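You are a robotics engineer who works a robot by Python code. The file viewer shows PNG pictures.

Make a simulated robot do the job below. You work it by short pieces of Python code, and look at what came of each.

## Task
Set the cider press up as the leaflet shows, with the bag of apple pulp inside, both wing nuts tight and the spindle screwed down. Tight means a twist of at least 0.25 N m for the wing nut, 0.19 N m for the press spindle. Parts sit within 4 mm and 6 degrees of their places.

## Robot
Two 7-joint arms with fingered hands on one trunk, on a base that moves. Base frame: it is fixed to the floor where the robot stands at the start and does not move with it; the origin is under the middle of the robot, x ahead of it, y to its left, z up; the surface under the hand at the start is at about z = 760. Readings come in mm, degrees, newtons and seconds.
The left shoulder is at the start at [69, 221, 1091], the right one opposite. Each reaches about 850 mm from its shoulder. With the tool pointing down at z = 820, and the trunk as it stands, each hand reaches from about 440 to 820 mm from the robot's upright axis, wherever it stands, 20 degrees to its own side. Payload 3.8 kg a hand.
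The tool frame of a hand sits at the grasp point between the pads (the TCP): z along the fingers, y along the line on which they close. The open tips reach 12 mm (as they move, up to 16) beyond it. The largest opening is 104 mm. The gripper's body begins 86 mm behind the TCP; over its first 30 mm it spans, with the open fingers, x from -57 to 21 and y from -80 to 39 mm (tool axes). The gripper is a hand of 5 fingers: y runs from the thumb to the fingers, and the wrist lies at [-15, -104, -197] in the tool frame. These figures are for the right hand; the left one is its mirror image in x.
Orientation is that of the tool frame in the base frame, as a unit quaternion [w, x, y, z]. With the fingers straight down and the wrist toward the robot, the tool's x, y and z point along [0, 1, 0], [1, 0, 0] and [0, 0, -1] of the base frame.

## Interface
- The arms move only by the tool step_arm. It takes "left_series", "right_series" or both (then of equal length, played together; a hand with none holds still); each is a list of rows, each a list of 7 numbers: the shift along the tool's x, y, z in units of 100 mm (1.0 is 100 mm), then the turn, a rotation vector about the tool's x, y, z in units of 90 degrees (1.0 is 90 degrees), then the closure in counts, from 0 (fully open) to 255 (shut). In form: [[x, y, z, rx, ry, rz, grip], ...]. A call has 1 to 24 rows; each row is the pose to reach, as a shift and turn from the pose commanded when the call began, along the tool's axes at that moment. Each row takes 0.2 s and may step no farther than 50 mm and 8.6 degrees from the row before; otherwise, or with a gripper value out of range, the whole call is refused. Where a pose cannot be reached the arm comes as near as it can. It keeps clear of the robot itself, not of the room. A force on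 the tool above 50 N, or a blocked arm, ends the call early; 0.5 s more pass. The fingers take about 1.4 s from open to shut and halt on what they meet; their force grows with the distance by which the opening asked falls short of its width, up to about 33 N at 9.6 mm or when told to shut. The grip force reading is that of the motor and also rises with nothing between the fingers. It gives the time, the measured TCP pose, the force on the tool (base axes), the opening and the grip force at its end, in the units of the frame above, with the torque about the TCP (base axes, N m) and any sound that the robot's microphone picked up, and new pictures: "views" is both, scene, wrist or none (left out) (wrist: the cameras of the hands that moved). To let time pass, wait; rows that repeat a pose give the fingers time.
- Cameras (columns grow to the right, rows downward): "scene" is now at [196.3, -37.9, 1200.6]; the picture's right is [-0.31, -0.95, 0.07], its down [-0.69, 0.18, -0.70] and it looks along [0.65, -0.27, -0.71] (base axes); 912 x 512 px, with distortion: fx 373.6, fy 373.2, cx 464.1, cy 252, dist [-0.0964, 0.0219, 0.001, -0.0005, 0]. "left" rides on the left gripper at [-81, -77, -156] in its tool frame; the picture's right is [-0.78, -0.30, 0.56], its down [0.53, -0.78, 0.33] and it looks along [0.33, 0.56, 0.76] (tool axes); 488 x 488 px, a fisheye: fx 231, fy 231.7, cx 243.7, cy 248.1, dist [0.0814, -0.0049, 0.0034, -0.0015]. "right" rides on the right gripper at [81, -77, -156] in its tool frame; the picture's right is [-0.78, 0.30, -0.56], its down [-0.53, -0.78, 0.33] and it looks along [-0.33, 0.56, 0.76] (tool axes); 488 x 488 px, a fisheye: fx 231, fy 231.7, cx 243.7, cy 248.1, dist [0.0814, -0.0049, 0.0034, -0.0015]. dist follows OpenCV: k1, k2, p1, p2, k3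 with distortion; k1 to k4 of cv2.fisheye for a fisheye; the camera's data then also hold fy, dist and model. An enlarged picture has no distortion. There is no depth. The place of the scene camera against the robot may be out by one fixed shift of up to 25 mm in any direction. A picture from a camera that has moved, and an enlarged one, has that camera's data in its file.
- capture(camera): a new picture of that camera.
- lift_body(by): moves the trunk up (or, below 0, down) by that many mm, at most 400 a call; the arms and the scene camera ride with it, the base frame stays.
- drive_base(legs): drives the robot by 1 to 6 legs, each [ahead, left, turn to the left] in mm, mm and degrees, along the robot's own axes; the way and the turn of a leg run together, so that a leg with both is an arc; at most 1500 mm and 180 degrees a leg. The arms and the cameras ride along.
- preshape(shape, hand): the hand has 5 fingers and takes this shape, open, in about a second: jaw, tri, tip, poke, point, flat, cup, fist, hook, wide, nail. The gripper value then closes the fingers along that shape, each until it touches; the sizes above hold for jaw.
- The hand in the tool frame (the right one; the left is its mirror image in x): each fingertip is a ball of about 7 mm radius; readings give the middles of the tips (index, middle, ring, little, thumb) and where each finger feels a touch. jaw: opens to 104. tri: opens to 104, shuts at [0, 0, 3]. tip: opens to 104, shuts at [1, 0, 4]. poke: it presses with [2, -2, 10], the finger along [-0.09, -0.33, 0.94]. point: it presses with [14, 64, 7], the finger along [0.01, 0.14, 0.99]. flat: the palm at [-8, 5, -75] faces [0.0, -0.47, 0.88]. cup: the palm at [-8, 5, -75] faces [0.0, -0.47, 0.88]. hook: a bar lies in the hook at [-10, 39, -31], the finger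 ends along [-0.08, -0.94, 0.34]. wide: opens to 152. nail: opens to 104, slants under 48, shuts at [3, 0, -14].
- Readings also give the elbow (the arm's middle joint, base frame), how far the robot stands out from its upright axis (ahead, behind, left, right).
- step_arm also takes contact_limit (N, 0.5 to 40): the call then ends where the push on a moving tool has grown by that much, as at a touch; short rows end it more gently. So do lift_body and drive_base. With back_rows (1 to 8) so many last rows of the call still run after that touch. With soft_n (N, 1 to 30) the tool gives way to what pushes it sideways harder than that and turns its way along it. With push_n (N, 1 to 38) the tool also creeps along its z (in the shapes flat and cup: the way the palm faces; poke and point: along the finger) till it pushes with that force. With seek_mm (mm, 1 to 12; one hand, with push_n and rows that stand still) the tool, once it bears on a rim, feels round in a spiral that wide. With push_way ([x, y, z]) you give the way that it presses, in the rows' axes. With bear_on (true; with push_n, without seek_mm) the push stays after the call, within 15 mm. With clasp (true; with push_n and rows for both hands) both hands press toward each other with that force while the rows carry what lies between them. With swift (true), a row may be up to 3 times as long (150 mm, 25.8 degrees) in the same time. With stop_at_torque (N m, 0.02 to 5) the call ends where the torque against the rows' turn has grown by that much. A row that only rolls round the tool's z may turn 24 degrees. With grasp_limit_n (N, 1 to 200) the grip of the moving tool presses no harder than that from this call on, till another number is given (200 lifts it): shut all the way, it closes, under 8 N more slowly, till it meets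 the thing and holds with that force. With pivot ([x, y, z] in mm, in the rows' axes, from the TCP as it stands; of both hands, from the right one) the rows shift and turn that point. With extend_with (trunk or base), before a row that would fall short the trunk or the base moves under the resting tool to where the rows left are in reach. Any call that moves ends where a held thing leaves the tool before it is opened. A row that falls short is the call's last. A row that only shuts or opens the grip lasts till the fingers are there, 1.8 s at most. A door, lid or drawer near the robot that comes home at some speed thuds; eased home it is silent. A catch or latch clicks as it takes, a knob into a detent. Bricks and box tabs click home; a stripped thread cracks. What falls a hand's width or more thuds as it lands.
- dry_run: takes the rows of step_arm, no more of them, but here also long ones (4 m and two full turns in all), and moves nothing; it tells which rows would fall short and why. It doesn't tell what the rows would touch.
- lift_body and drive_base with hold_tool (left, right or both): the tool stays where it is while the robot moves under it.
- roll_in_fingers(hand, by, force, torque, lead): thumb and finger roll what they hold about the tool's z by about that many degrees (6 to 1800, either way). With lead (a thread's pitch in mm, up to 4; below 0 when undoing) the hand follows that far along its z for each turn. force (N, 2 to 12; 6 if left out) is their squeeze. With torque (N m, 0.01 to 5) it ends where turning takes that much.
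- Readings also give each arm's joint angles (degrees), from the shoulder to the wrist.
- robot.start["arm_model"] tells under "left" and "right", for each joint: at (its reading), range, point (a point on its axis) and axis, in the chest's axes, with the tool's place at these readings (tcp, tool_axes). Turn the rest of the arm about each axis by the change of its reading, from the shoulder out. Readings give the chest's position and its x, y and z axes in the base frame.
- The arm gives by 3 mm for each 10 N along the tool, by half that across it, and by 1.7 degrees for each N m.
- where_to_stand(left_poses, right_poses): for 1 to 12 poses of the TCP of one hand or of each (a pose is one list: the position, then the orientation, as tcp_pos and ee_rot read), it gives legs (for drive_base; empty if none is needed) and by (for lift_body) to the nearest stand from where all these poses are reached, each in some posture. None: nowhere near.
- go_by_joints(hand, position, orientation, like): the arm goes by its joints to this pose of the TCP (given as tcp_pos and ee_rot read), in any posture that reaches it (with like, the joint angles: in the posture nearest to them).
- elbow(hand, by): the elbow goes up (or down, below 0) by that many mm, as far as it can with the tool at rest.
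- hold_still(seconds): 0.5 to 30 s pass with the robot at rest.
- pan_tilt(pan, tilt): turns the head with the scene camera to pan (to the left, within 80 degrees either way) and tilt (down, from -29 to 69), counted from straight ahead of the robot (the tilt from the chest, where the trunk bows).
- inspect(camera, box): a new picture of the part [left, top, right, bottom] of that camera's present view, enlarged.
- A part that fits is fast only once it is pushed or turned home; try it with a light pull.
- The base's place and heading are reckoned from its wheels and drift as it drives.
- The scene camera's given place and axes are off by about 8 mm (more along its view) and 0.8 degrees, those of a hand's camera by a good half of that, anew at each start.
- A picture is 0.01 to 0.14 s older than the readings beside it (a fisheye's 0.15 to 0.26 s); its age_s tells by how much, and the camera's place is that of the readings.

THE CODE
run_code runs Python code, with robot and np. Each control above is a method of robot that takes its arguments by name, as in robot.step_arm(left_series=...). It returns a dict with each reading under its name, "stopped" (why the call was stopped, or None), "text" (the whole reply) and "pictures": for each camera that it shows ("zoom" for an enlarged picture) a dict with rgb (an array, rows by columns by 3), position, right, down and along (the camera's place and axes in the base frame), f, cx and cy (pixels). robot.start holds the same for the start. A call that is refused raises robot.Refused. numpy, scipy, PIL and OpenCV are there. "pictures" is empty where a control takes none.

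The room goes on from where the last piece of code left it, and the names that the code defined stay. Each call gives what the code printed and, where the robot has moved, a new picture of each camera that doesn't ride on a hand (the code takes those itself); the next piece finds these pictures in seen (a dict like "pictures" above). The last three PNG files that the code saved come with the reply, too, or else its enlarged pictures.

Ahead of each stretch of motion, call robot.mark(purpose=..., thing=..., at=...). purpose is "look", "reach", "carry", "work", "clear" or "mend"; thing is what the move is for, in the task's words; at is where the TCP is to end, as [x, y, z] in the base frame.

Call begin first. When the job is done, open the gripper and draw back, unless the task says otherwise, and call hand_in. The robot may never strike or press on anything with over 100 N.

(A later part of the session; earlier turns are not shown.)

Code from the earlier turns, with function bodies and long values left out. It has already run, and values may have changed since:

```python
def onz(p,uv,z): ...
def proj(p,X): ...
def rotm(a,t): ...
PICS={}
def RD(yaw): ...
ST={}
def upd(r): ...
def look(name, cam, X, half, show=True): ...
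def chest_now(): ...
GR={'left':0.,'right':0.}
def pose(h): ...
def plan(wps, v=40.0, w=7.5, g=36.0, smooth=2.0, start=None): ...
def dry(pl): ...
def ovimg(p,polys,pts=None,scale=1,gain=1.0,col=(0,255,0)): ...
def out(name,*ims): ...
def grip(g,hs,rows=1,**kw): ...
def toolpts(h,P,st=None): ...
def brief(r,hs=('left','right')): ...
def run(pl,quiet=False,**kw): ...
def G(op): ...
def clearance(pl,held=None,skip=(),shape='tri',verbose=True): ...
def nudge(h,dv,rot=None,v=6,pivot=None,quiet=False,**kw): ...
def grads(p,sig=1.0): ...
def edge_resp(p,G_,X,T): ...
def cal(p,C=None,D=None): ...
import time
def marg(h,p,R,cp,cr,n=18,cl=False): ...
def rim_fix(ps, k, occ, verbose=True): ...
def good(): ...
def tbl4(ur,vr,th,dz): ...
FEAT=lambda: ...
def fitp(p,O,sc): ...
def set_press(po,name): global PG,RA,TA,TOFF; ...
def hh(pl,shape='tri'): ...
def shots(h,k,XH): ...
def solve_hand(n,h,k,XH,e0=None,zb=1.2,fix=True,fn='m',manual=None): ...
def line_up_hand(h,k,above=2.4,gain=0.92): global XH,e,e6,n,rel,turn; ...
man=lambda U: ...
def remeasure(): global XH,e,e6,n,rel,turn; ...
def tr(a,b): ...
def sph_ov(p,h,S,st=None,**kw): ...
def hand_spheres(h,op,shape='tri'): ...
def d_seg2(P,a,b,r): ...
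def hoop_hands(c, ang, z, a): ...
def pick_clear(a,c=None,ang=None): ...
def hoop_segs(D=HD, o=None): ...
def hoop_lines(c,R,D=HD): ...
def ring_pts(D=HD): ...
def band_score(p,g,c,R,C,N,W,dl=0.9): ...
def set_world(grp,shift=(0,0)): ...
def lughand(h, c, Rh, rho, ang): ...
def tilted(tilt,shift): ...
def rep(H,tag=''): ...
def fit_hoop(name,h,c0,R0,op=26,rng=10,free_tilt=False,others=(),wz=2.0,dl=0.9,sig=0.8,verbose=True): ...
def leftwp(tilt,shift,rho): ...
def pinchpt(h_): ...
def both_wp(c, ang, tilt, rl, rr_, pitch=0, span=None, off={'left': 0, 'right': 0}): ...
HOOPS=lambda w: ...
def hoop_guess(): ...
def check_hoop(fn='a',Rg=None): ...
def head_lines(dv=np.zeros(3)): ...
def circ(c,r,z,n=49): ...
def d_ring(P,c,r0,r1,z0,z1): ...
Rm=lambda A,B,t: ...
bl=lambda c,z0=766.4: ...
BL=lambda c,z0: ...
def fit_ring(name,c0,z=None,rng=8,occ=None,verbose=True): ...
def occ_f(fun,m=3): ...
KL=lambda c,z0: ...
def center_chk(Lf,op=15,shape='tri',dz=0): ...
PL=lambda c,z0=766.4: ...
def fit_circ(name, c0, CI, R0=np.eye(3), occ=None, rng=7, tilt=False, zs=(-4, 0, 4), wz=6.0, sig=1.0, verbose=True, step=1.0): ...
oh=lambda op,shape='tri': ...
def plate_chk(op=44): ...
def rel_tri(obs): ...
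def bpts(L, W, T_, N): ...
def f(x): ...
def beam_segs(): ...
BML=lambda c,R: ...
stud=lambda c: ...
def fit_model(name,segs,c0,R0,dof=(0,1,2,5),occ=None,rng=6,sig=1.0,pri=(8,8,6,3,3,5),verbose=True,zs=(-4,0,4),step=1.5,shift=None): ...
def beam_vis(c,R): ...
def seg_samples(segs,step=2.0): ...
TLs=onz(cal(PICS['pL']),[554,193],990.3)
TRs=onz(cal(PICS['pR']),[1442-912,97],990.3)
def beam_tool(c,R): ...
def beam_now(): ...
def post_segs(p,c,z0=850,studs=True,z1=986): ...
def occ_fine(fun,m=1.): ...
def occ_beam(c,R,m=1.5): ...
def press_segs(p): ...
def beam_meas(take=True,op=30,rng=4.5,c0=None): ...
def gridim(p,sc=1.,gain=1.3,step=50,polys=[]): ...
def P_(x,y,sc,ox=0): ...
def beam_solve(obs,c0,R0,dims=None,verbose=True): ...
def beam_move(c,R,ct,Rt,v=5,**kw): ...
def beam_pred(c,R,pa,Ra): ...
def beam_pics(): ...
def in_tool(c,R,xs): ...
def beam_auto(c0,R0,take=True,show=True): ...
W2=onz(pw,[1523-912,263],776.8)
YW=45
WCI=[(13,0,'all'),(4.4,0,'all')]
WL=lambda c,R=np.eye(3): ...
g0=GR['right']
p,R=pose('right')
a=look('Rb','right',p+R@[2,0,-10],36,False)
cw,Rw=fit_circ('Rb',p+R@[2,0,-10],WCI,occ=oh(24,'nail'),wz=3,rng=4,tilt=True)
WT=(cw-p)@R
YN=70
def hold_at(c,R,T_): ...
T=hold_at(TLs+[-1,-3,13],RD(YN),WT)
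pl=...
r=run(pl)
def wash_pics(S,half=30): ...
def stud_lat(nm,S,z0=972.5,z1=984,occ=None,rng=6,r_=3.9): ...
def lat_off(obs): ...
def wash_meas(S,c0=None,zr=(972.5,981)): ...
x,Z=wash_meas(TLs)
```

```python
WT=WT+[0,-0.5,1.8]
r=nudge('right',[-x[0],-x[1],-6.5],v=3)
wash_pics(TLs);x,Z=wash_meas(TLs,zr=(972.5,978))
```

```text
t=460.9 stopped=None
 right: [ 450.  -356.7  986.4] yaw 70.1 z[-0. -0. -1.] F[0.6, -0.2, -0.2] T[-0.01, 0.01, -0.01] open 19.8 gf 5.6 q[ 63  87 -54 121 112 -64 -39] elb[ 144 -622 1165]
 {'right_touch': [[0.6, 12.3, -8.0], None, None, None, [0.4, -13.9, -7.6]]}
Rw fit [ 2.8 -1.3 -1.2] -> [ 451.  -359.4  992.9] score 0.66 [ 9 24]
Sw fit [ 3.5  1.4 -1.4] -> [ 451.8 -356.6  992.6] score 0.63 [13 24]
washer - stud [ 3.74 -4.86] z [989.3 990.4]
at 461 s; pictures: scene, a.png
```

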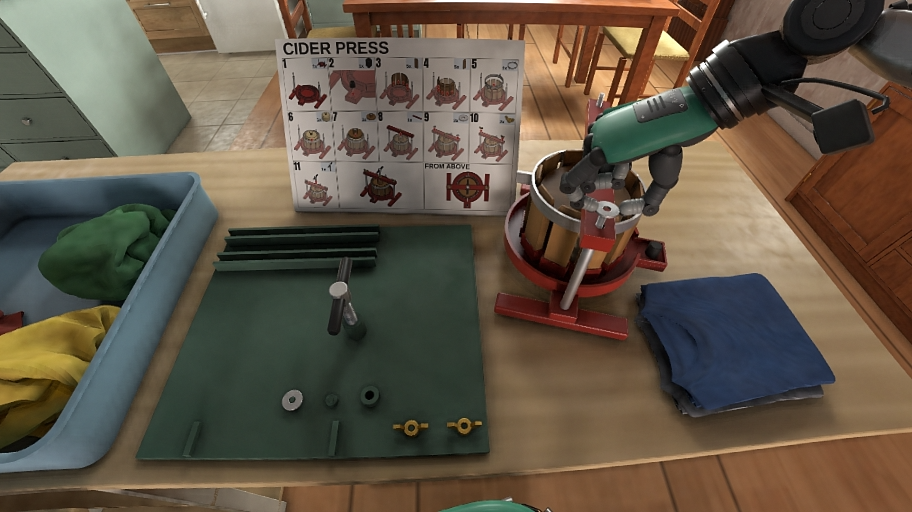

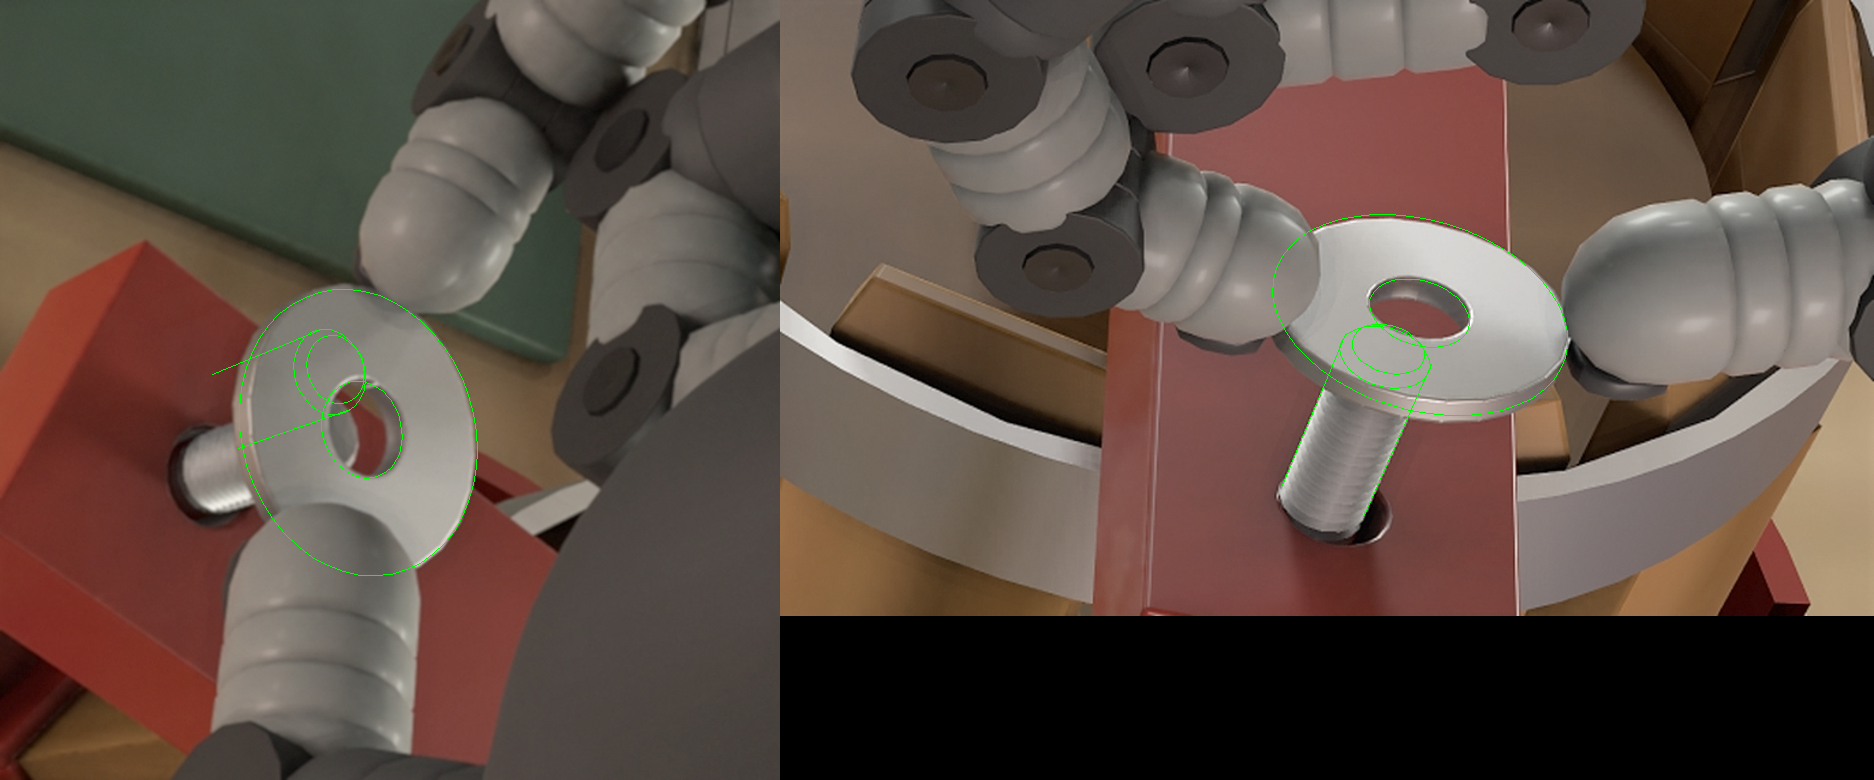

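```python
def man_off(pr_,sr_,ps_,S,zs=971.,nr='Rw',ns='Sw',ss_=None):
    Sr=onz(cal(PICS[nr]),sr_,zs);Ss=stud_lat(ns,S,972.5,978)[0] if ss_ is None else onz(cal(PICS[ns]),ss_,zs)
    x,Z=lat_off([(nr,pr_,Sr),(ns,ps_,Ss)]);print('part - stud',np.round(x,2),'z',np.round(Z,1),'stud in hand frame',np.round(Sr,1),np.round(Ss,1));return x,Z
x,Z=man_off(P_(364,427,1.6),P_(215,471,1.6),P_(1420,307,1.2,780),TLs)
```

```text
part - stud [-0.64 -0.82] z [998. 996.] stud in hand frame [ 448.4 -359.8  971. ] [ 450.  -353.5  990.3]
at 461 s; pictures: none, as the robot has not moved
```

```python
p,R=pose('right')
r=run(plan([{'right':(p+[0.6,0.8,-1],R,None),'v':1},{'right':(p+[0.6,0.8,-10],R,None),'v':2.5}],smooth=1),contact_limit=2)
wash_pics(TLs)
```

```text
t=462.6 stopped=stopped in row 6 (right hand): the force on the tool changed by as much as was asked; the commanded pose now lies on the row's line, as far along as the tool got
 right: [ 450.4 -356.2  982.1] yaw 70.0 z[-0.   -0.01 -1.  ] F[-0.2, 0.6, -0.9] T[-0.02, 0.01, 0.02] open 20.1 gf 4.9 q[ 63  87 -54 121 112 -63 -39] elb[ 144 -625 1163]
 {'right_touch': [[2.2, 12.2, -8.1], None, None, None, [-1.3, -13.9, -6.8]]}
at 463 s; pictures: scene, a.png
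```

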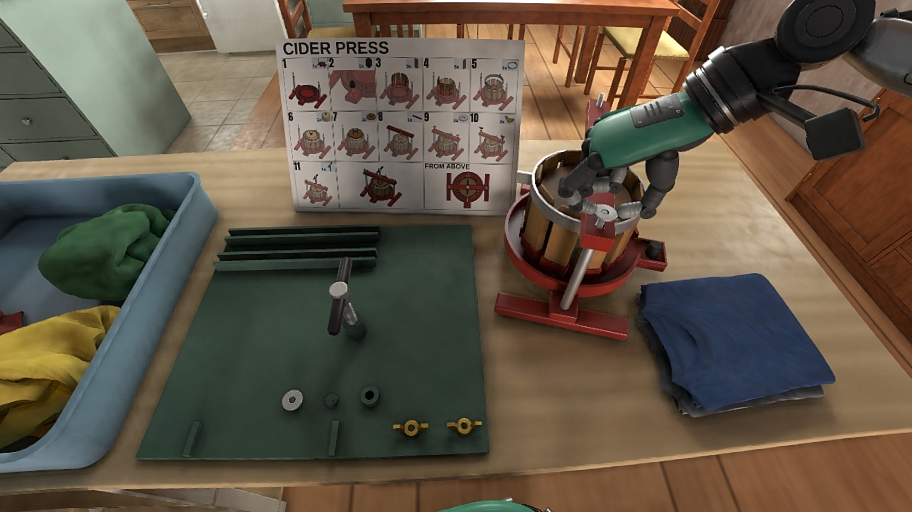

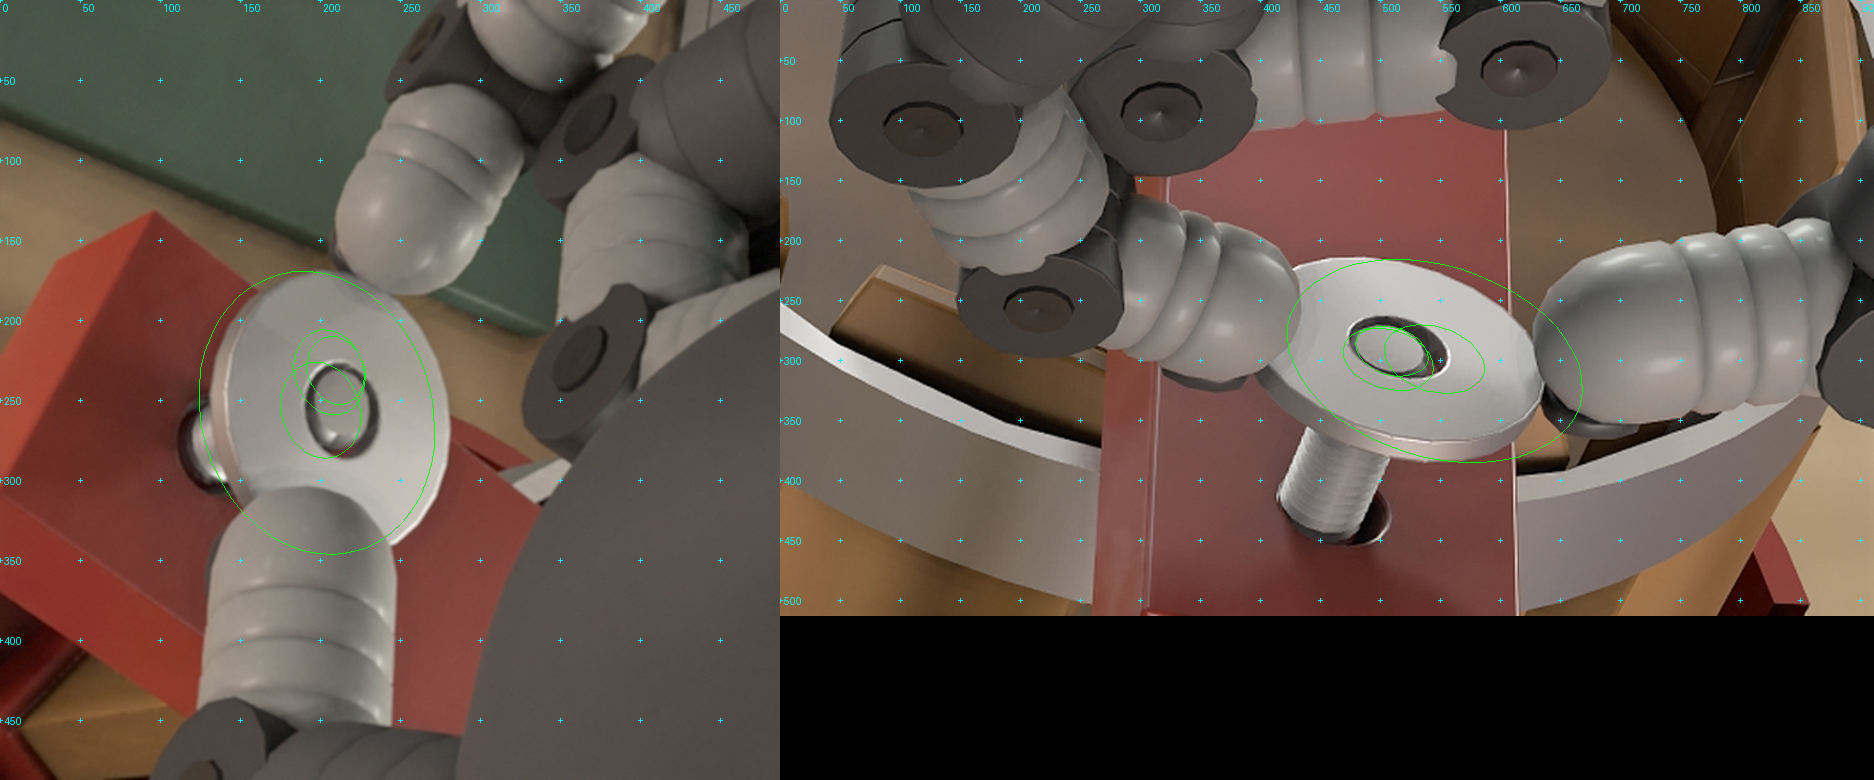

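```python
p,R=pose('right')
r=run(plan([{'right':(p+[0,0.2,-19],R,None),'v':3.5}],smooth=1),contact_limit=3.5)
wash_pics(TLs-[0,0,10])
```

```text
t=464.2 stopped=None
 right: [ 451.4 -355.8  963. ] yaw 70.0 z[-0. -0. -1.] F[0.6, -0.4, 1.1] T[-0.01, -0.02, -0.01] open 20.1 gf 5.0 q[ 61  86 -55 121 111 -61 -40] elb[ 146 -625 1161]
 {'right_touch': [[2.1, 12.1, -7.5], None, None, None, [-0.2, -13.9, -7.1]]}
at 464 s; pictures: scene, a.png
```

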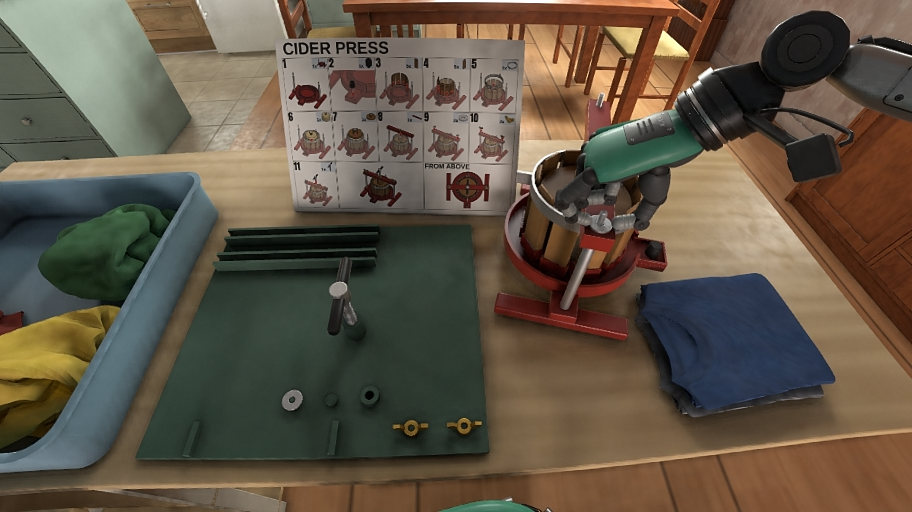

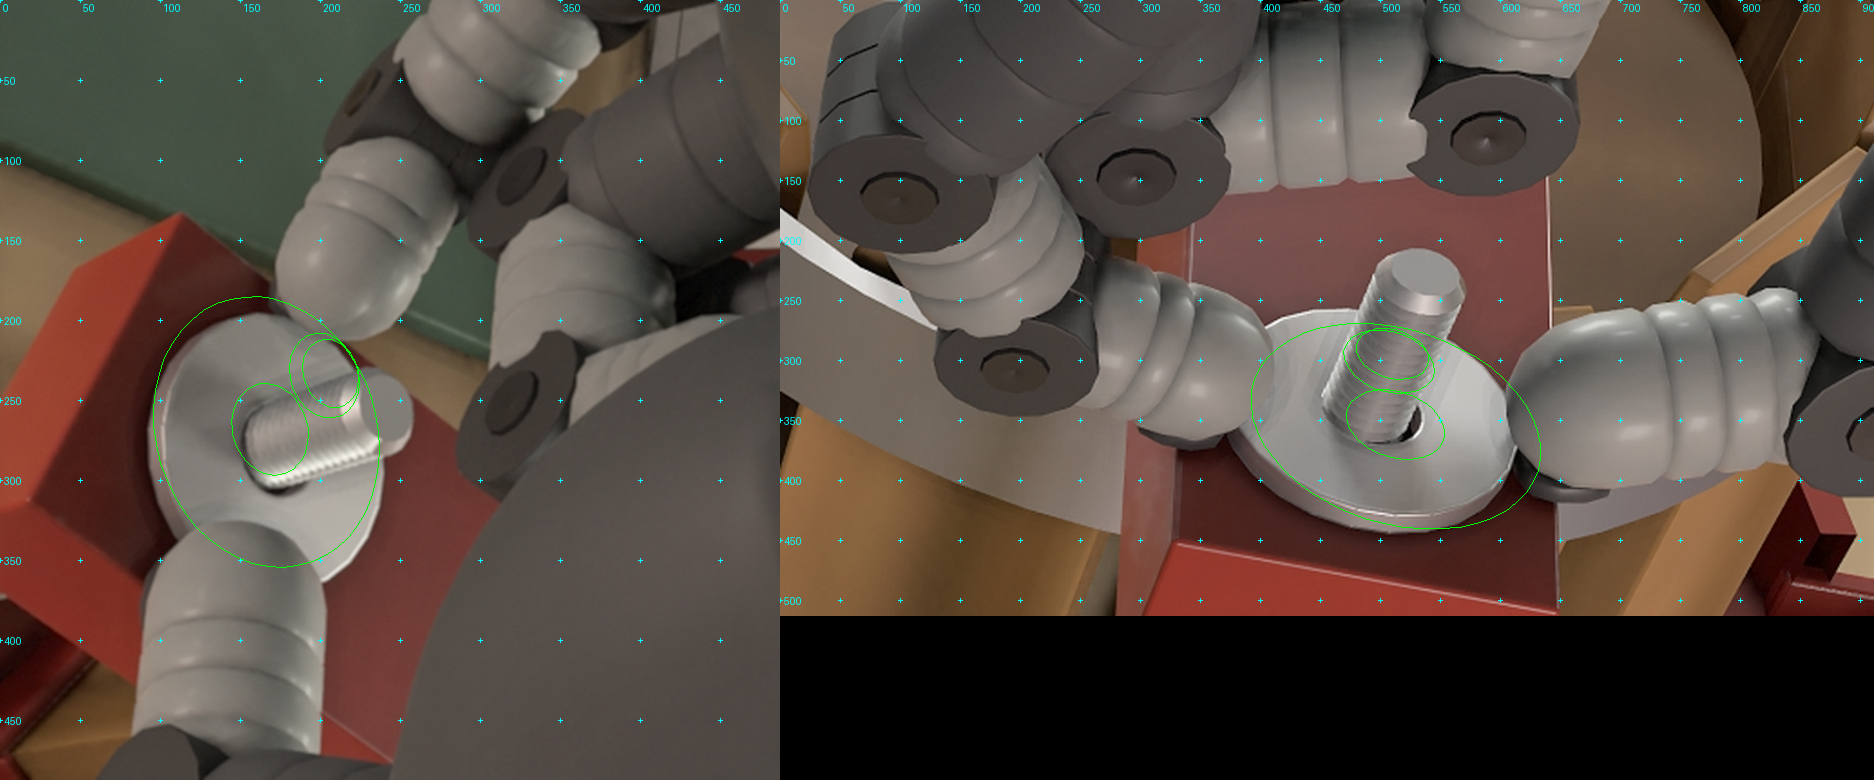

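```python
robot.mark(purpose='clear',thing='washer',at=list(pose('right')[0]+[0,0,40]))
r=grip(G(37),['right'])
p,R=pose('right');HO=np.array([-5,-5.5,3.8]);c2=W2+HO;H2=hold_at(c2+[0,0,22],RD(YW),np.array([2,-1,-12]))
pl=plan([{'right':(p+[0,0,36],R,None),'v':22},{'right':(p+[3,70,45],RD(66),None)},{'right':(np.array([440,-110,955.]),RD(54),None)},{'right':(H2+[3,-12,60],RD(YW),None)},{'right':(H2,RD(YW),None),'v':28}])
clearance(pl,shape='nail');dry(pl)
robot.mark(purpose='reach',thing='washer',at=list(H2-[0,0,22]))
r=run(pl)
time.sleep(0.4);a=look('Rb','right',c2+[0,0,8],42,False);c2,_=fit_circ('Rb',c2,WCI,occ=oh(37,'nail'),wz=3,rng=5)
tp=toolpts('right',ST['right_fingertips'])[[0,4]];print(tp,tp.mean(0)-c2)
b=look('Sb','scene',TLs-[0,0,10],50,False)
out('a',ovimg(cal(a),WL(c2),gain=1.3,scale=1.5,pts=tp),ovimg(cal(b),[],gain=1.3,scale=1.))
```

```text
t=465.7 stopped=None
 right: [ 451.4 -356.6  961.9] yaw 70.1 z[-0.   -0.01 -1.  ] F[0.3, -0.1, 0.8] T[0.01, 0.03, 0.02] open 39.8 gf 0.0 q[ 61  86 -55 121 110 -61 -40] elb[ 148 -624 1159]
 {'left_mean force': [0.03, 0.07, 0.1], 'right_mean force': [-0.08, 0.13, 0.53]}
clear: r-postL -2@3[  1 -25   3] | r-beam -1@1[ 2 25  3] | r-spindle 21@12[ 2 25  3] | r-placed 53@1[  1 -25   3] | r-boss 91@1[-44  14 -47]
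17 rows; every row is in reach
right fingertips at the last pose, as now bent (base frame): [[414.0, 48.0, 806.0], [400.0, 20.0, 840.0], [409.0, 6.0, 849.0], [416.0, -2.0, 854.0], [377.0, 11.0, 807.0]]
t=469.5 stopped=None
 right: [396.   30.6 790.9] yaw 45.1 z[ 0.  0. -1.] F[0.5, -1.1, -0.2] T[-0.02, 0.0, -0.03] open 37.7 gf 0.0 q[ 57  16 -87 108  23 -68  51] elb[ 318 -382  989]
Rb fit [-0.9  1.5 -2.1] -> [392.2  30.9 778.5] score 0.88 [19 24]
[[412.69  50.05 805.36]
 [375.55  13.23 805.73]] [ 1.97  0.77 27.03]
at 470 s; pictures: scene, a.png
```

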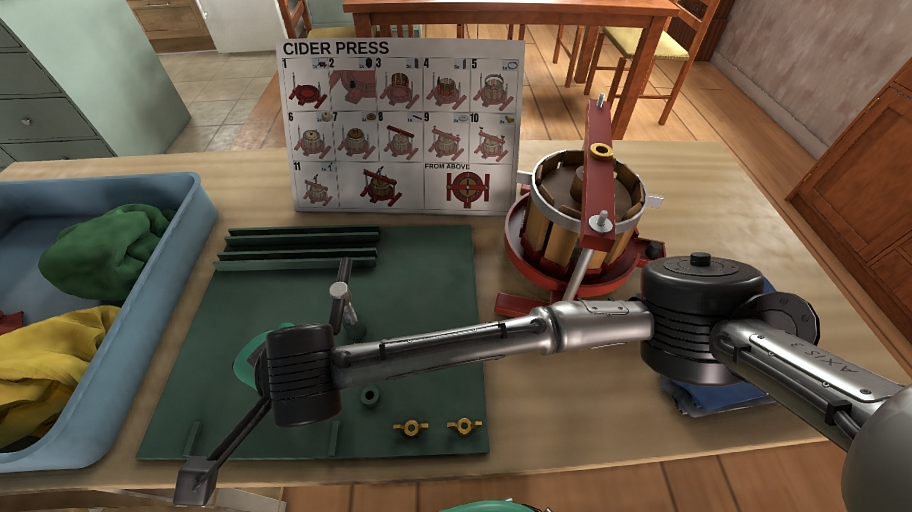

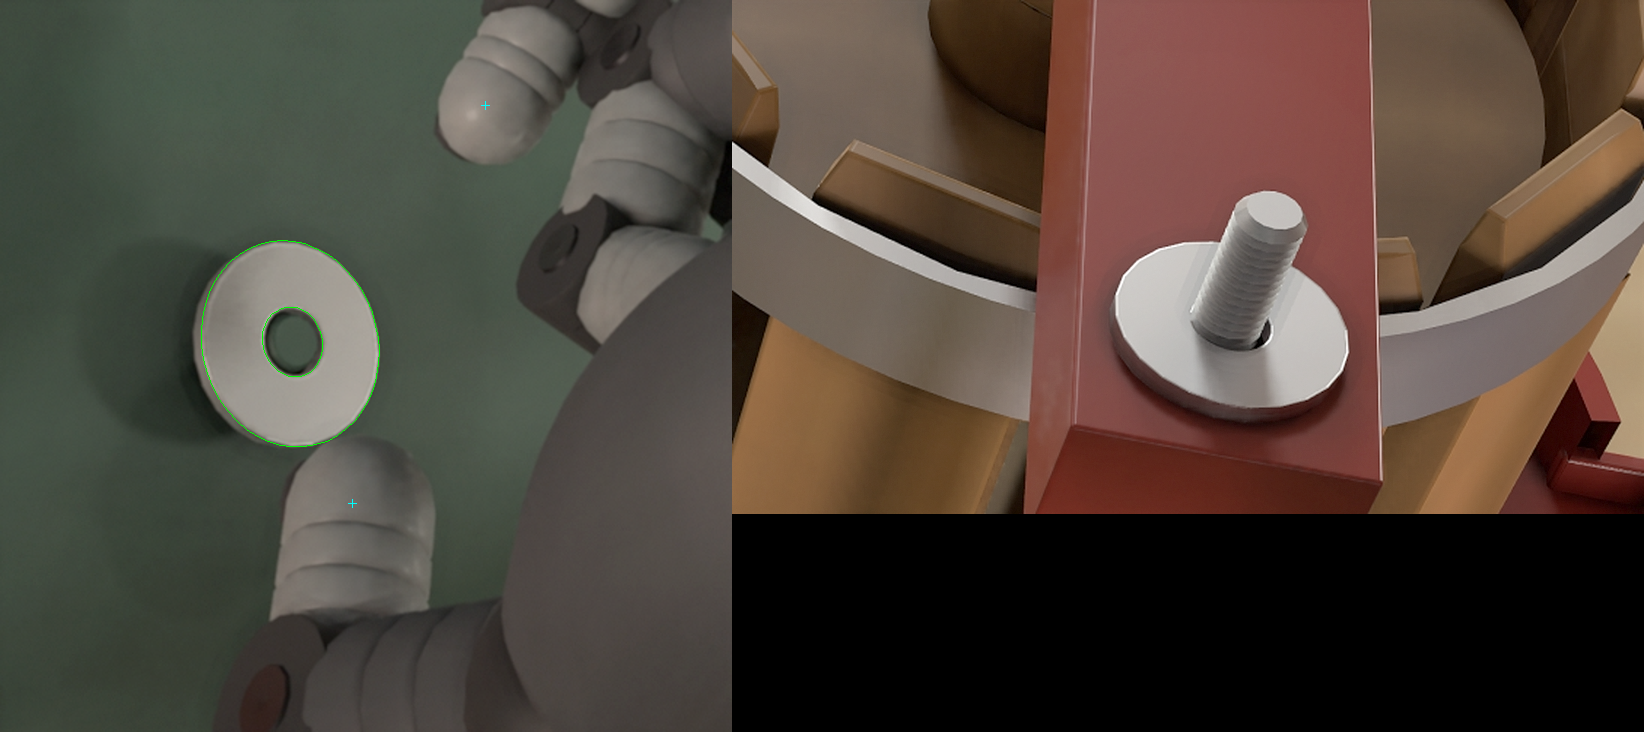

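```python
T=hold_at(c2+[0.2,0.4,1],RD(YW),np.array([1.8,-1,-11.5]))
r=run(plan([{'right':(T+[0,0,12],RD(YW),None),'v':8},{'right':(T,RD(YW),None),'v':6}],smooth=1))
time.sleep(0.4);a=look('Rb','right',c2+[0,0,3],36,False);c2,_=fit_circ('Rb',c2+[0,0,1],WCI,occ=oh(37,'nail'),wz=3,rng=3)
tp=toolpts('right',ST['right_fingertips'])[[0,4]];p,R=pose('right');print((c2-p)@R,ST['right_fingertips'])
out('a',ovimg(cal(a),WL(c2),gain=1.3,scale=1.8,pts=tp))
```

```text
t=471.0 stopped=None
 right: [394.8  28.6 768.1] yaw 45.1 z[ 0.  0. -1.] F[-1.4, 0.6, -0.1] T[0.0, 0.03, -0.01] open 37.7 gf 0.0 q[ 55  16 -88 106  21 -66  51] elb[ 313 -383  980]
Rb fit [ 1.9 -0.2  0.9] -> [394.1  30.7 780.4] score 0.85 [26 24]
[  1.97   0.96 -12.32] [[1.9, 25.6, -14.4], [-9.3, -3.4, -47.3], [-24.7, -7.3, -56.1], [-35.2, -8.6, -61.9], [2.2, -26.7, -14.9]]
at 471 s; pictures: scene, a.png
```

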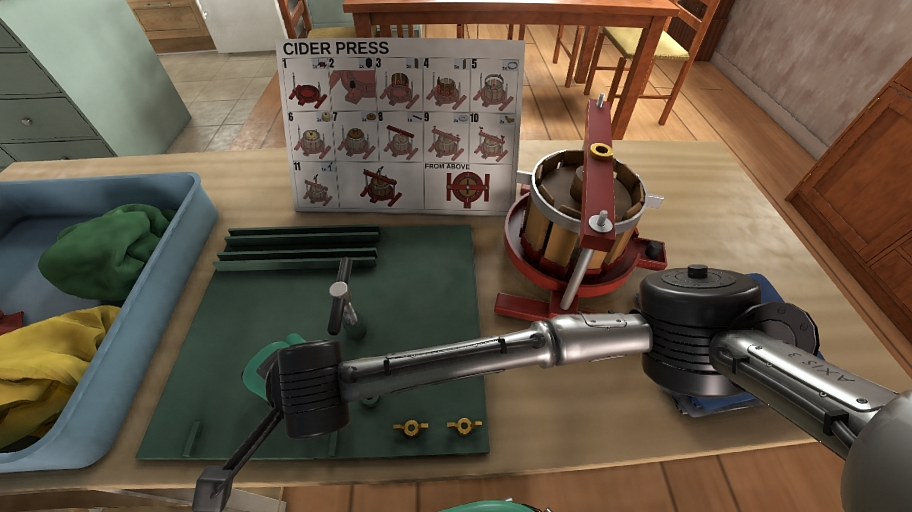

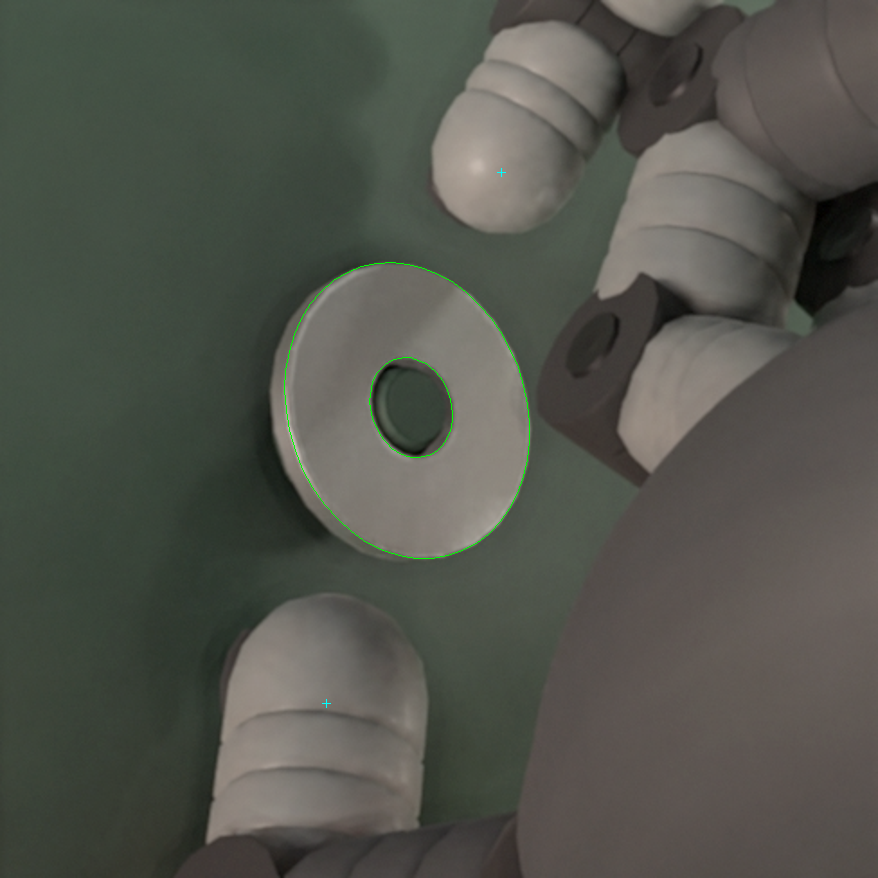

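```python
r=grip(255,['right'],rows=2,grasp_limit_n=5);print(ST['right_fingertips'])
robot.mark(purpose='carry',thing='washer',at=list(TRs))
p,R=pose('right');r=run(plan([{'right':(p+[0,0,30],R,None)}],v=8,smooth=1))
time.sleep(0.3);p,R=pose('right');print(ST['right_fingertips'])
a=look('Rb','right',p+R@[2,0,-10],36,False);cw,Rw=fit_circ('Rb',p+R@[2,0,-11],WCI,occ=oh(24,'nail'),wz=3,rng=4,tilt=True);print((cw-p)@R,Rw[:,2]@R)
out('a',ovimg(cal(a),WL(cw,Rw),gain=1.3,scale=1.8))
```

```text
t=472.9 stopped=None
 right: [394.9  29.4 770. ] yaw 45.1 z[ 0.  0. -1.] F[1.8, 0.9, 0.6] T[-0.05, 0.0, 0.0] open 20.0 gf 4.9 q[ 55  16 -88 106  21 -66  51] elb[ 313 -383  980]
 {'left_mean force': [0.1, -0.21, -0.13], 'right_mean force': [0.5, 0.45, 0.35], 'right_touch': [[-1.4, 12.9, -8.1], None, None, None, [3.3, -12.3, -8.3]]}
[[3.0, 17.2, -13.9], [-8.4, -3.3, -52.5], [-25.1, -7.0, -61.4], [-35.0, -8.3, -66.7], [2.1, -17.6, -14.3]]
t=474.4 stopped=None
 right: [394.3  29.4 800.4] yaw 45.1 z[ 0.01  0.   -1.  ] F[-0.1, 0.2, -0.5] T[0.01, 0.0, 0.04] open 19.2 gf 5.2 q[ 58  17 -86 109  24 -69  51] elb[ 320 -384  989]
 {'right_touch': [[-0.5, 12.0, -7.5], None, None, None, [-0.8, -11.7, -7.8]]}
[[3.0, 17.2, -13.9], [-8.5, -2.6, -57.5], [-25.2, -5.1, -64.9], [-37.0, -6.2, -70.5], [2.1, -17.6, -14.3]]
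Rb fit [-1.9 -1.8 -1.2 -7.2 -6.8] -> [390.9  29.  810.2] score 0.70 [18 24]
[ 2.1  -2.61 -9.8 ] [ 0.17  0.01 -0.99]
at 474 s; pictures: scene, a.png
```

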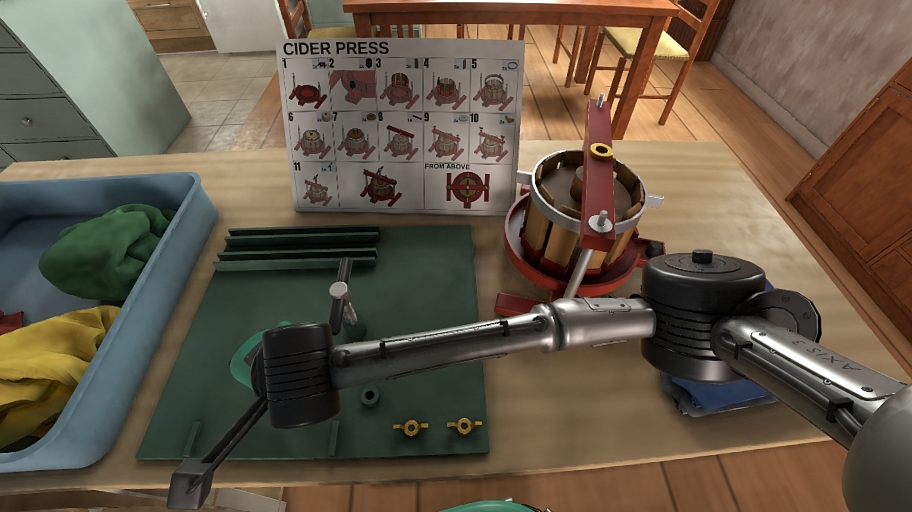

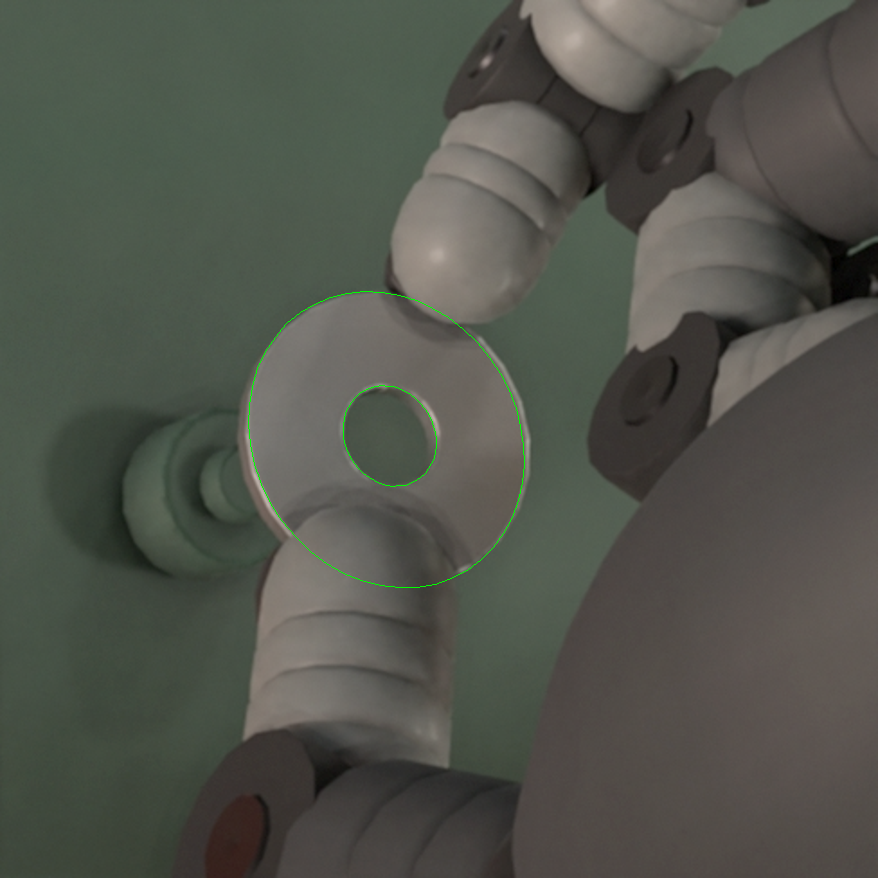

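```python
WT=(cw-p)@R+[0,0,0.5];cp,cr=chest_now()
for yaw in(20,30,40):
    R_=RD(yaw)@rotm([0,1,0],np.radians(11));print(yaw,R_@[0.2,0,-0.98],marg('right',TRs+[0,0,5],R_,cp,cr),marg('right',TRs+[0,0,-25],R_,cp,cr))
RF=RD(35)@rotm([0,1,0],np.radians(11));assert (RF@[0.2,0,-0.98])[2]>0.995
T=hold_at(TRs+[-1.5,-4,15],RF,WT)
pl=plan([{'right':(p+[3,-5,80],RD(YW),None),'v':35},{'right':(np.array([465,-120,965.]),RD(44),None),'v':44},{'right':(np.array([590,-330,1030.]),Rm(RD(40),RF,0.6),None),'v':46},{'right':(T+[-14,18,14],RF,None),'v':40},{'right':(T,RF,None),'v':14}],smooth=2)
clearance(pl,held=(22,),shape='nail');dry(pl);r=run(pl)
wash_pics(TRs)
```

```text
20 [-0.    0.01  1.  ] 50.12540034213828 52.78370044784653
30 [-0.    0.01  1.  ] 45.85649318978449 48.31944110816123
40 [-0.01  0.01  1.  ] 35.70097159981526 35.69606735983069
clear: r-postR 4@20[  1 -18   3] | r-beam 16@20[  1 -18   3] | r-spindle 27@1[-40  -6 -57] | r-leaflet 53@16[  8  35 -38] | r-placed 72@20[  1 -18   3]
20 rows; every row is in reach
right fingertips at the last pose, as now bent (base frame): [[708.0, -465.0, 1007.0], [704.0, -493.0, 1048.0], [711.0, -508.0, 1052.0], [718.0, -520.0, 1055.0], [680.0, -486.0, 1009.0]]
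t=478.9 stopped=None
 right: [ 693.4 -473.9  995.3] yaw 35.1 z[-0.11  0.16 -0.98] F[-1.0, 0.1, 0.1] T[0.02, 0.03, 0.02] open 18.9 gf 5.2 q[ 81  44 -47  44  90 -80 -37] elb[ 316 -517 1128]
 {'right_touch': [[-0.9, 12.1, -7.4], None, None, None, [-1.0, -11.8, -7.2]]}
at 479 s; pictures: scene, a.png
```

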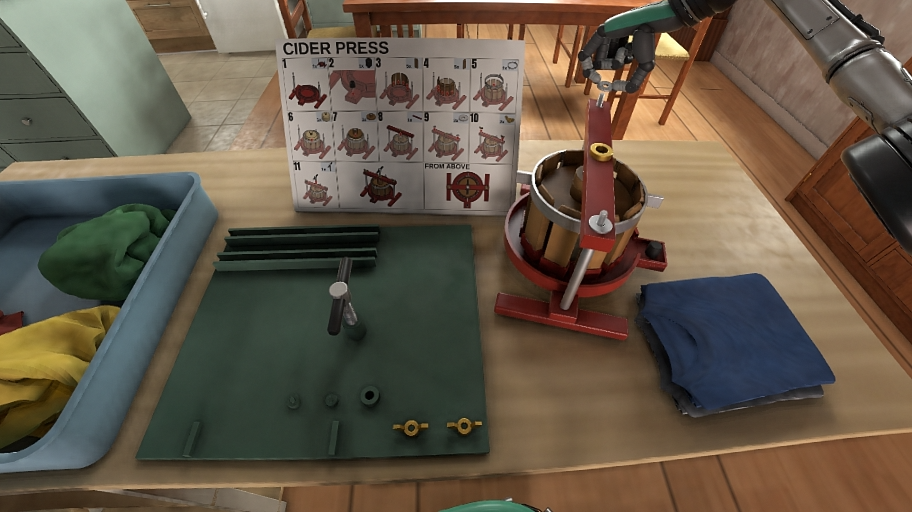

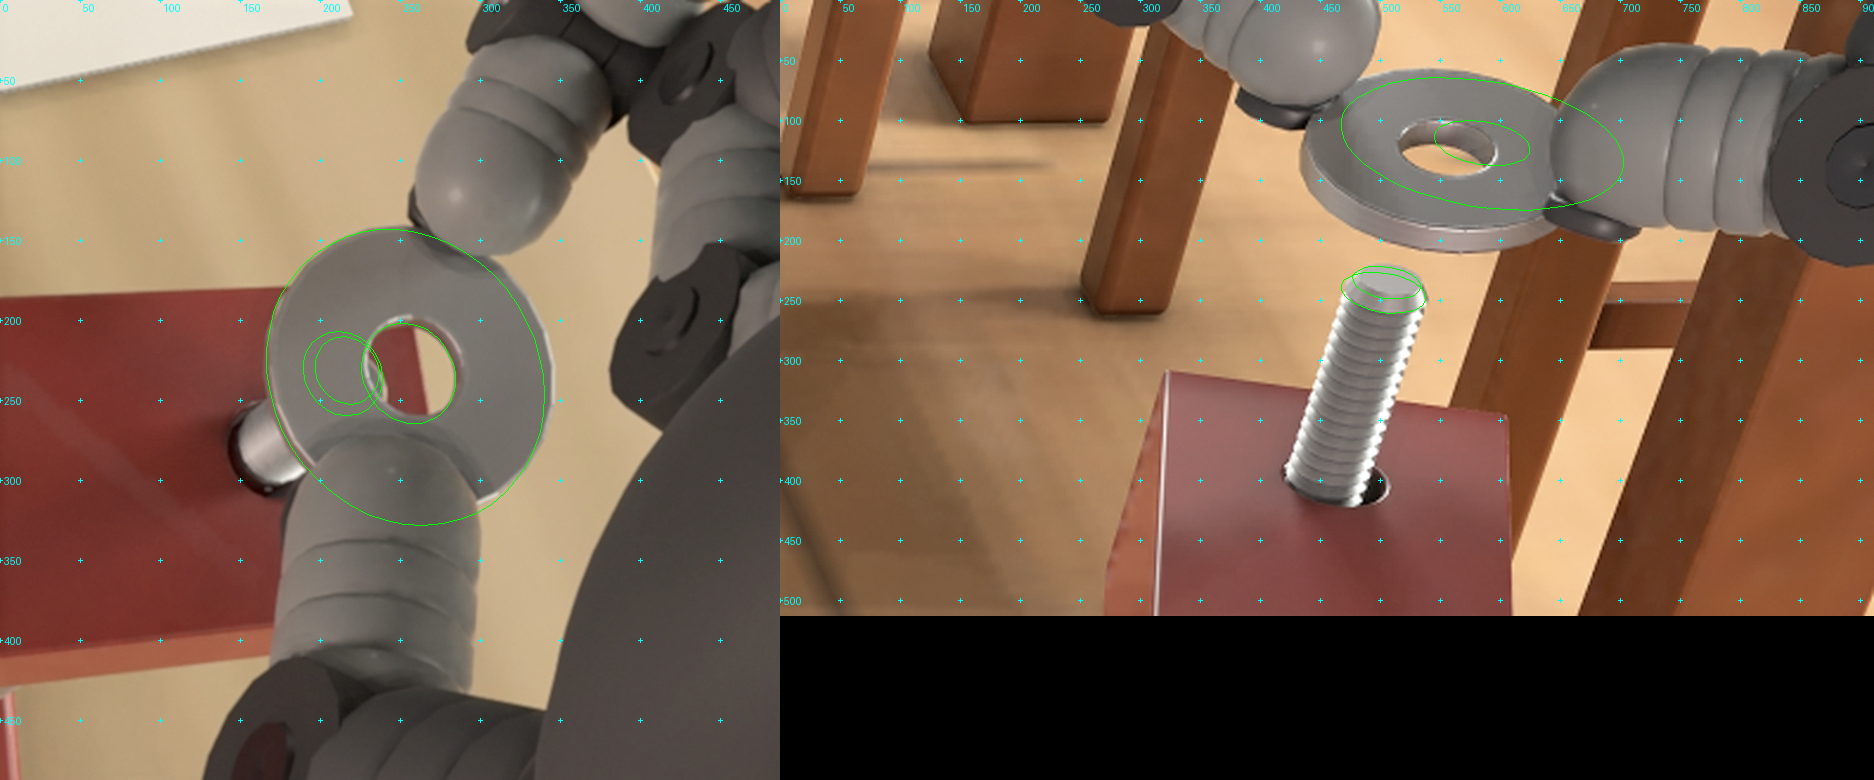

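```python
x,Z=man_off(P_(413,365,1.6),P_(275,443,1.6),P_(1447,149,1.2,780),TRs)
for nm in('Rw','Sw'):
    v=cal(PICS[nm])['position']-TRs;print(nm,np.degrees(np.arctan2(v[1],v[0])),v)
b=look('Rw2','right',TRs-[0,0,12],16,False);out('a',gridim(cal(b),1.6))
```

```text
part - stud [-0.15 -1.53] z [1003.6 1003.3] stud in hand frame [ 692.7 -473.2  971. ] [ 693.7 -471.8  990.3]
Rw -175.6514719206335 [-91.7   -6.97 176.28]
Sw 146.01760110638068 [-486.28  327.78  272.98]
at 479 s; pictures: a.png
```

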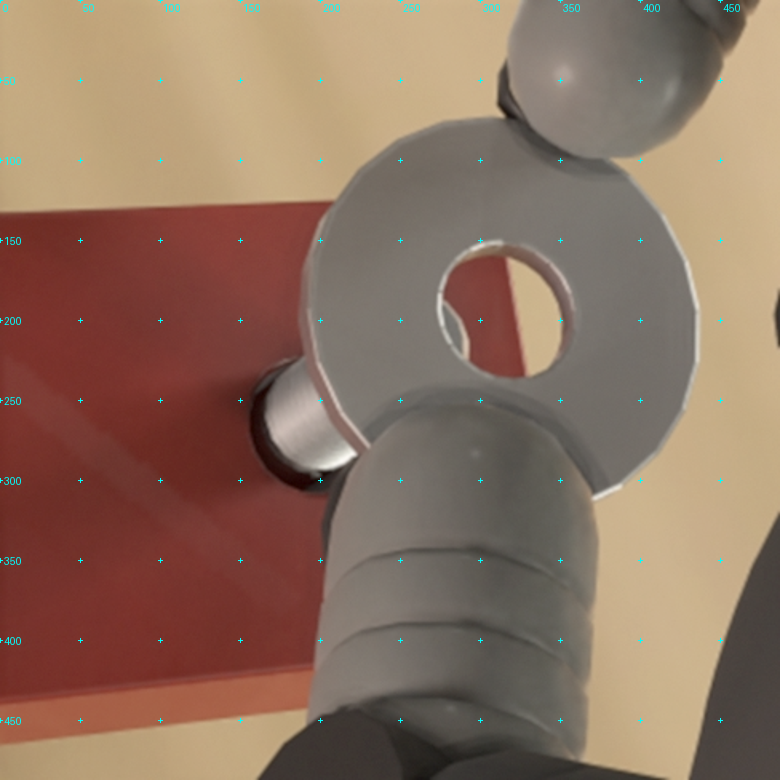

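```python
r=nudge('right',[0.15,1.4,-8],v=3)
wash_pics(TRs,20)
```

```text
t=480.1 stopped=None
 right: [ 693.9 -474.1  985.8] yaw 35.1 z[-0.11  0.15 -0.98] F[-0.2, 0.6, 0.2] T[0.03, 0.01, 0.02] open 18.7 gf 4.9 q[ 80  44 -47  44  90 -79 -37] elb[ 320 -517 1125]
 {'right_touch': [[-2.2, 11.7, -7.2], None, None, None, [-0.2, -12.6, -7.4]]}
at 480 s; pictures: scene, a.png
```

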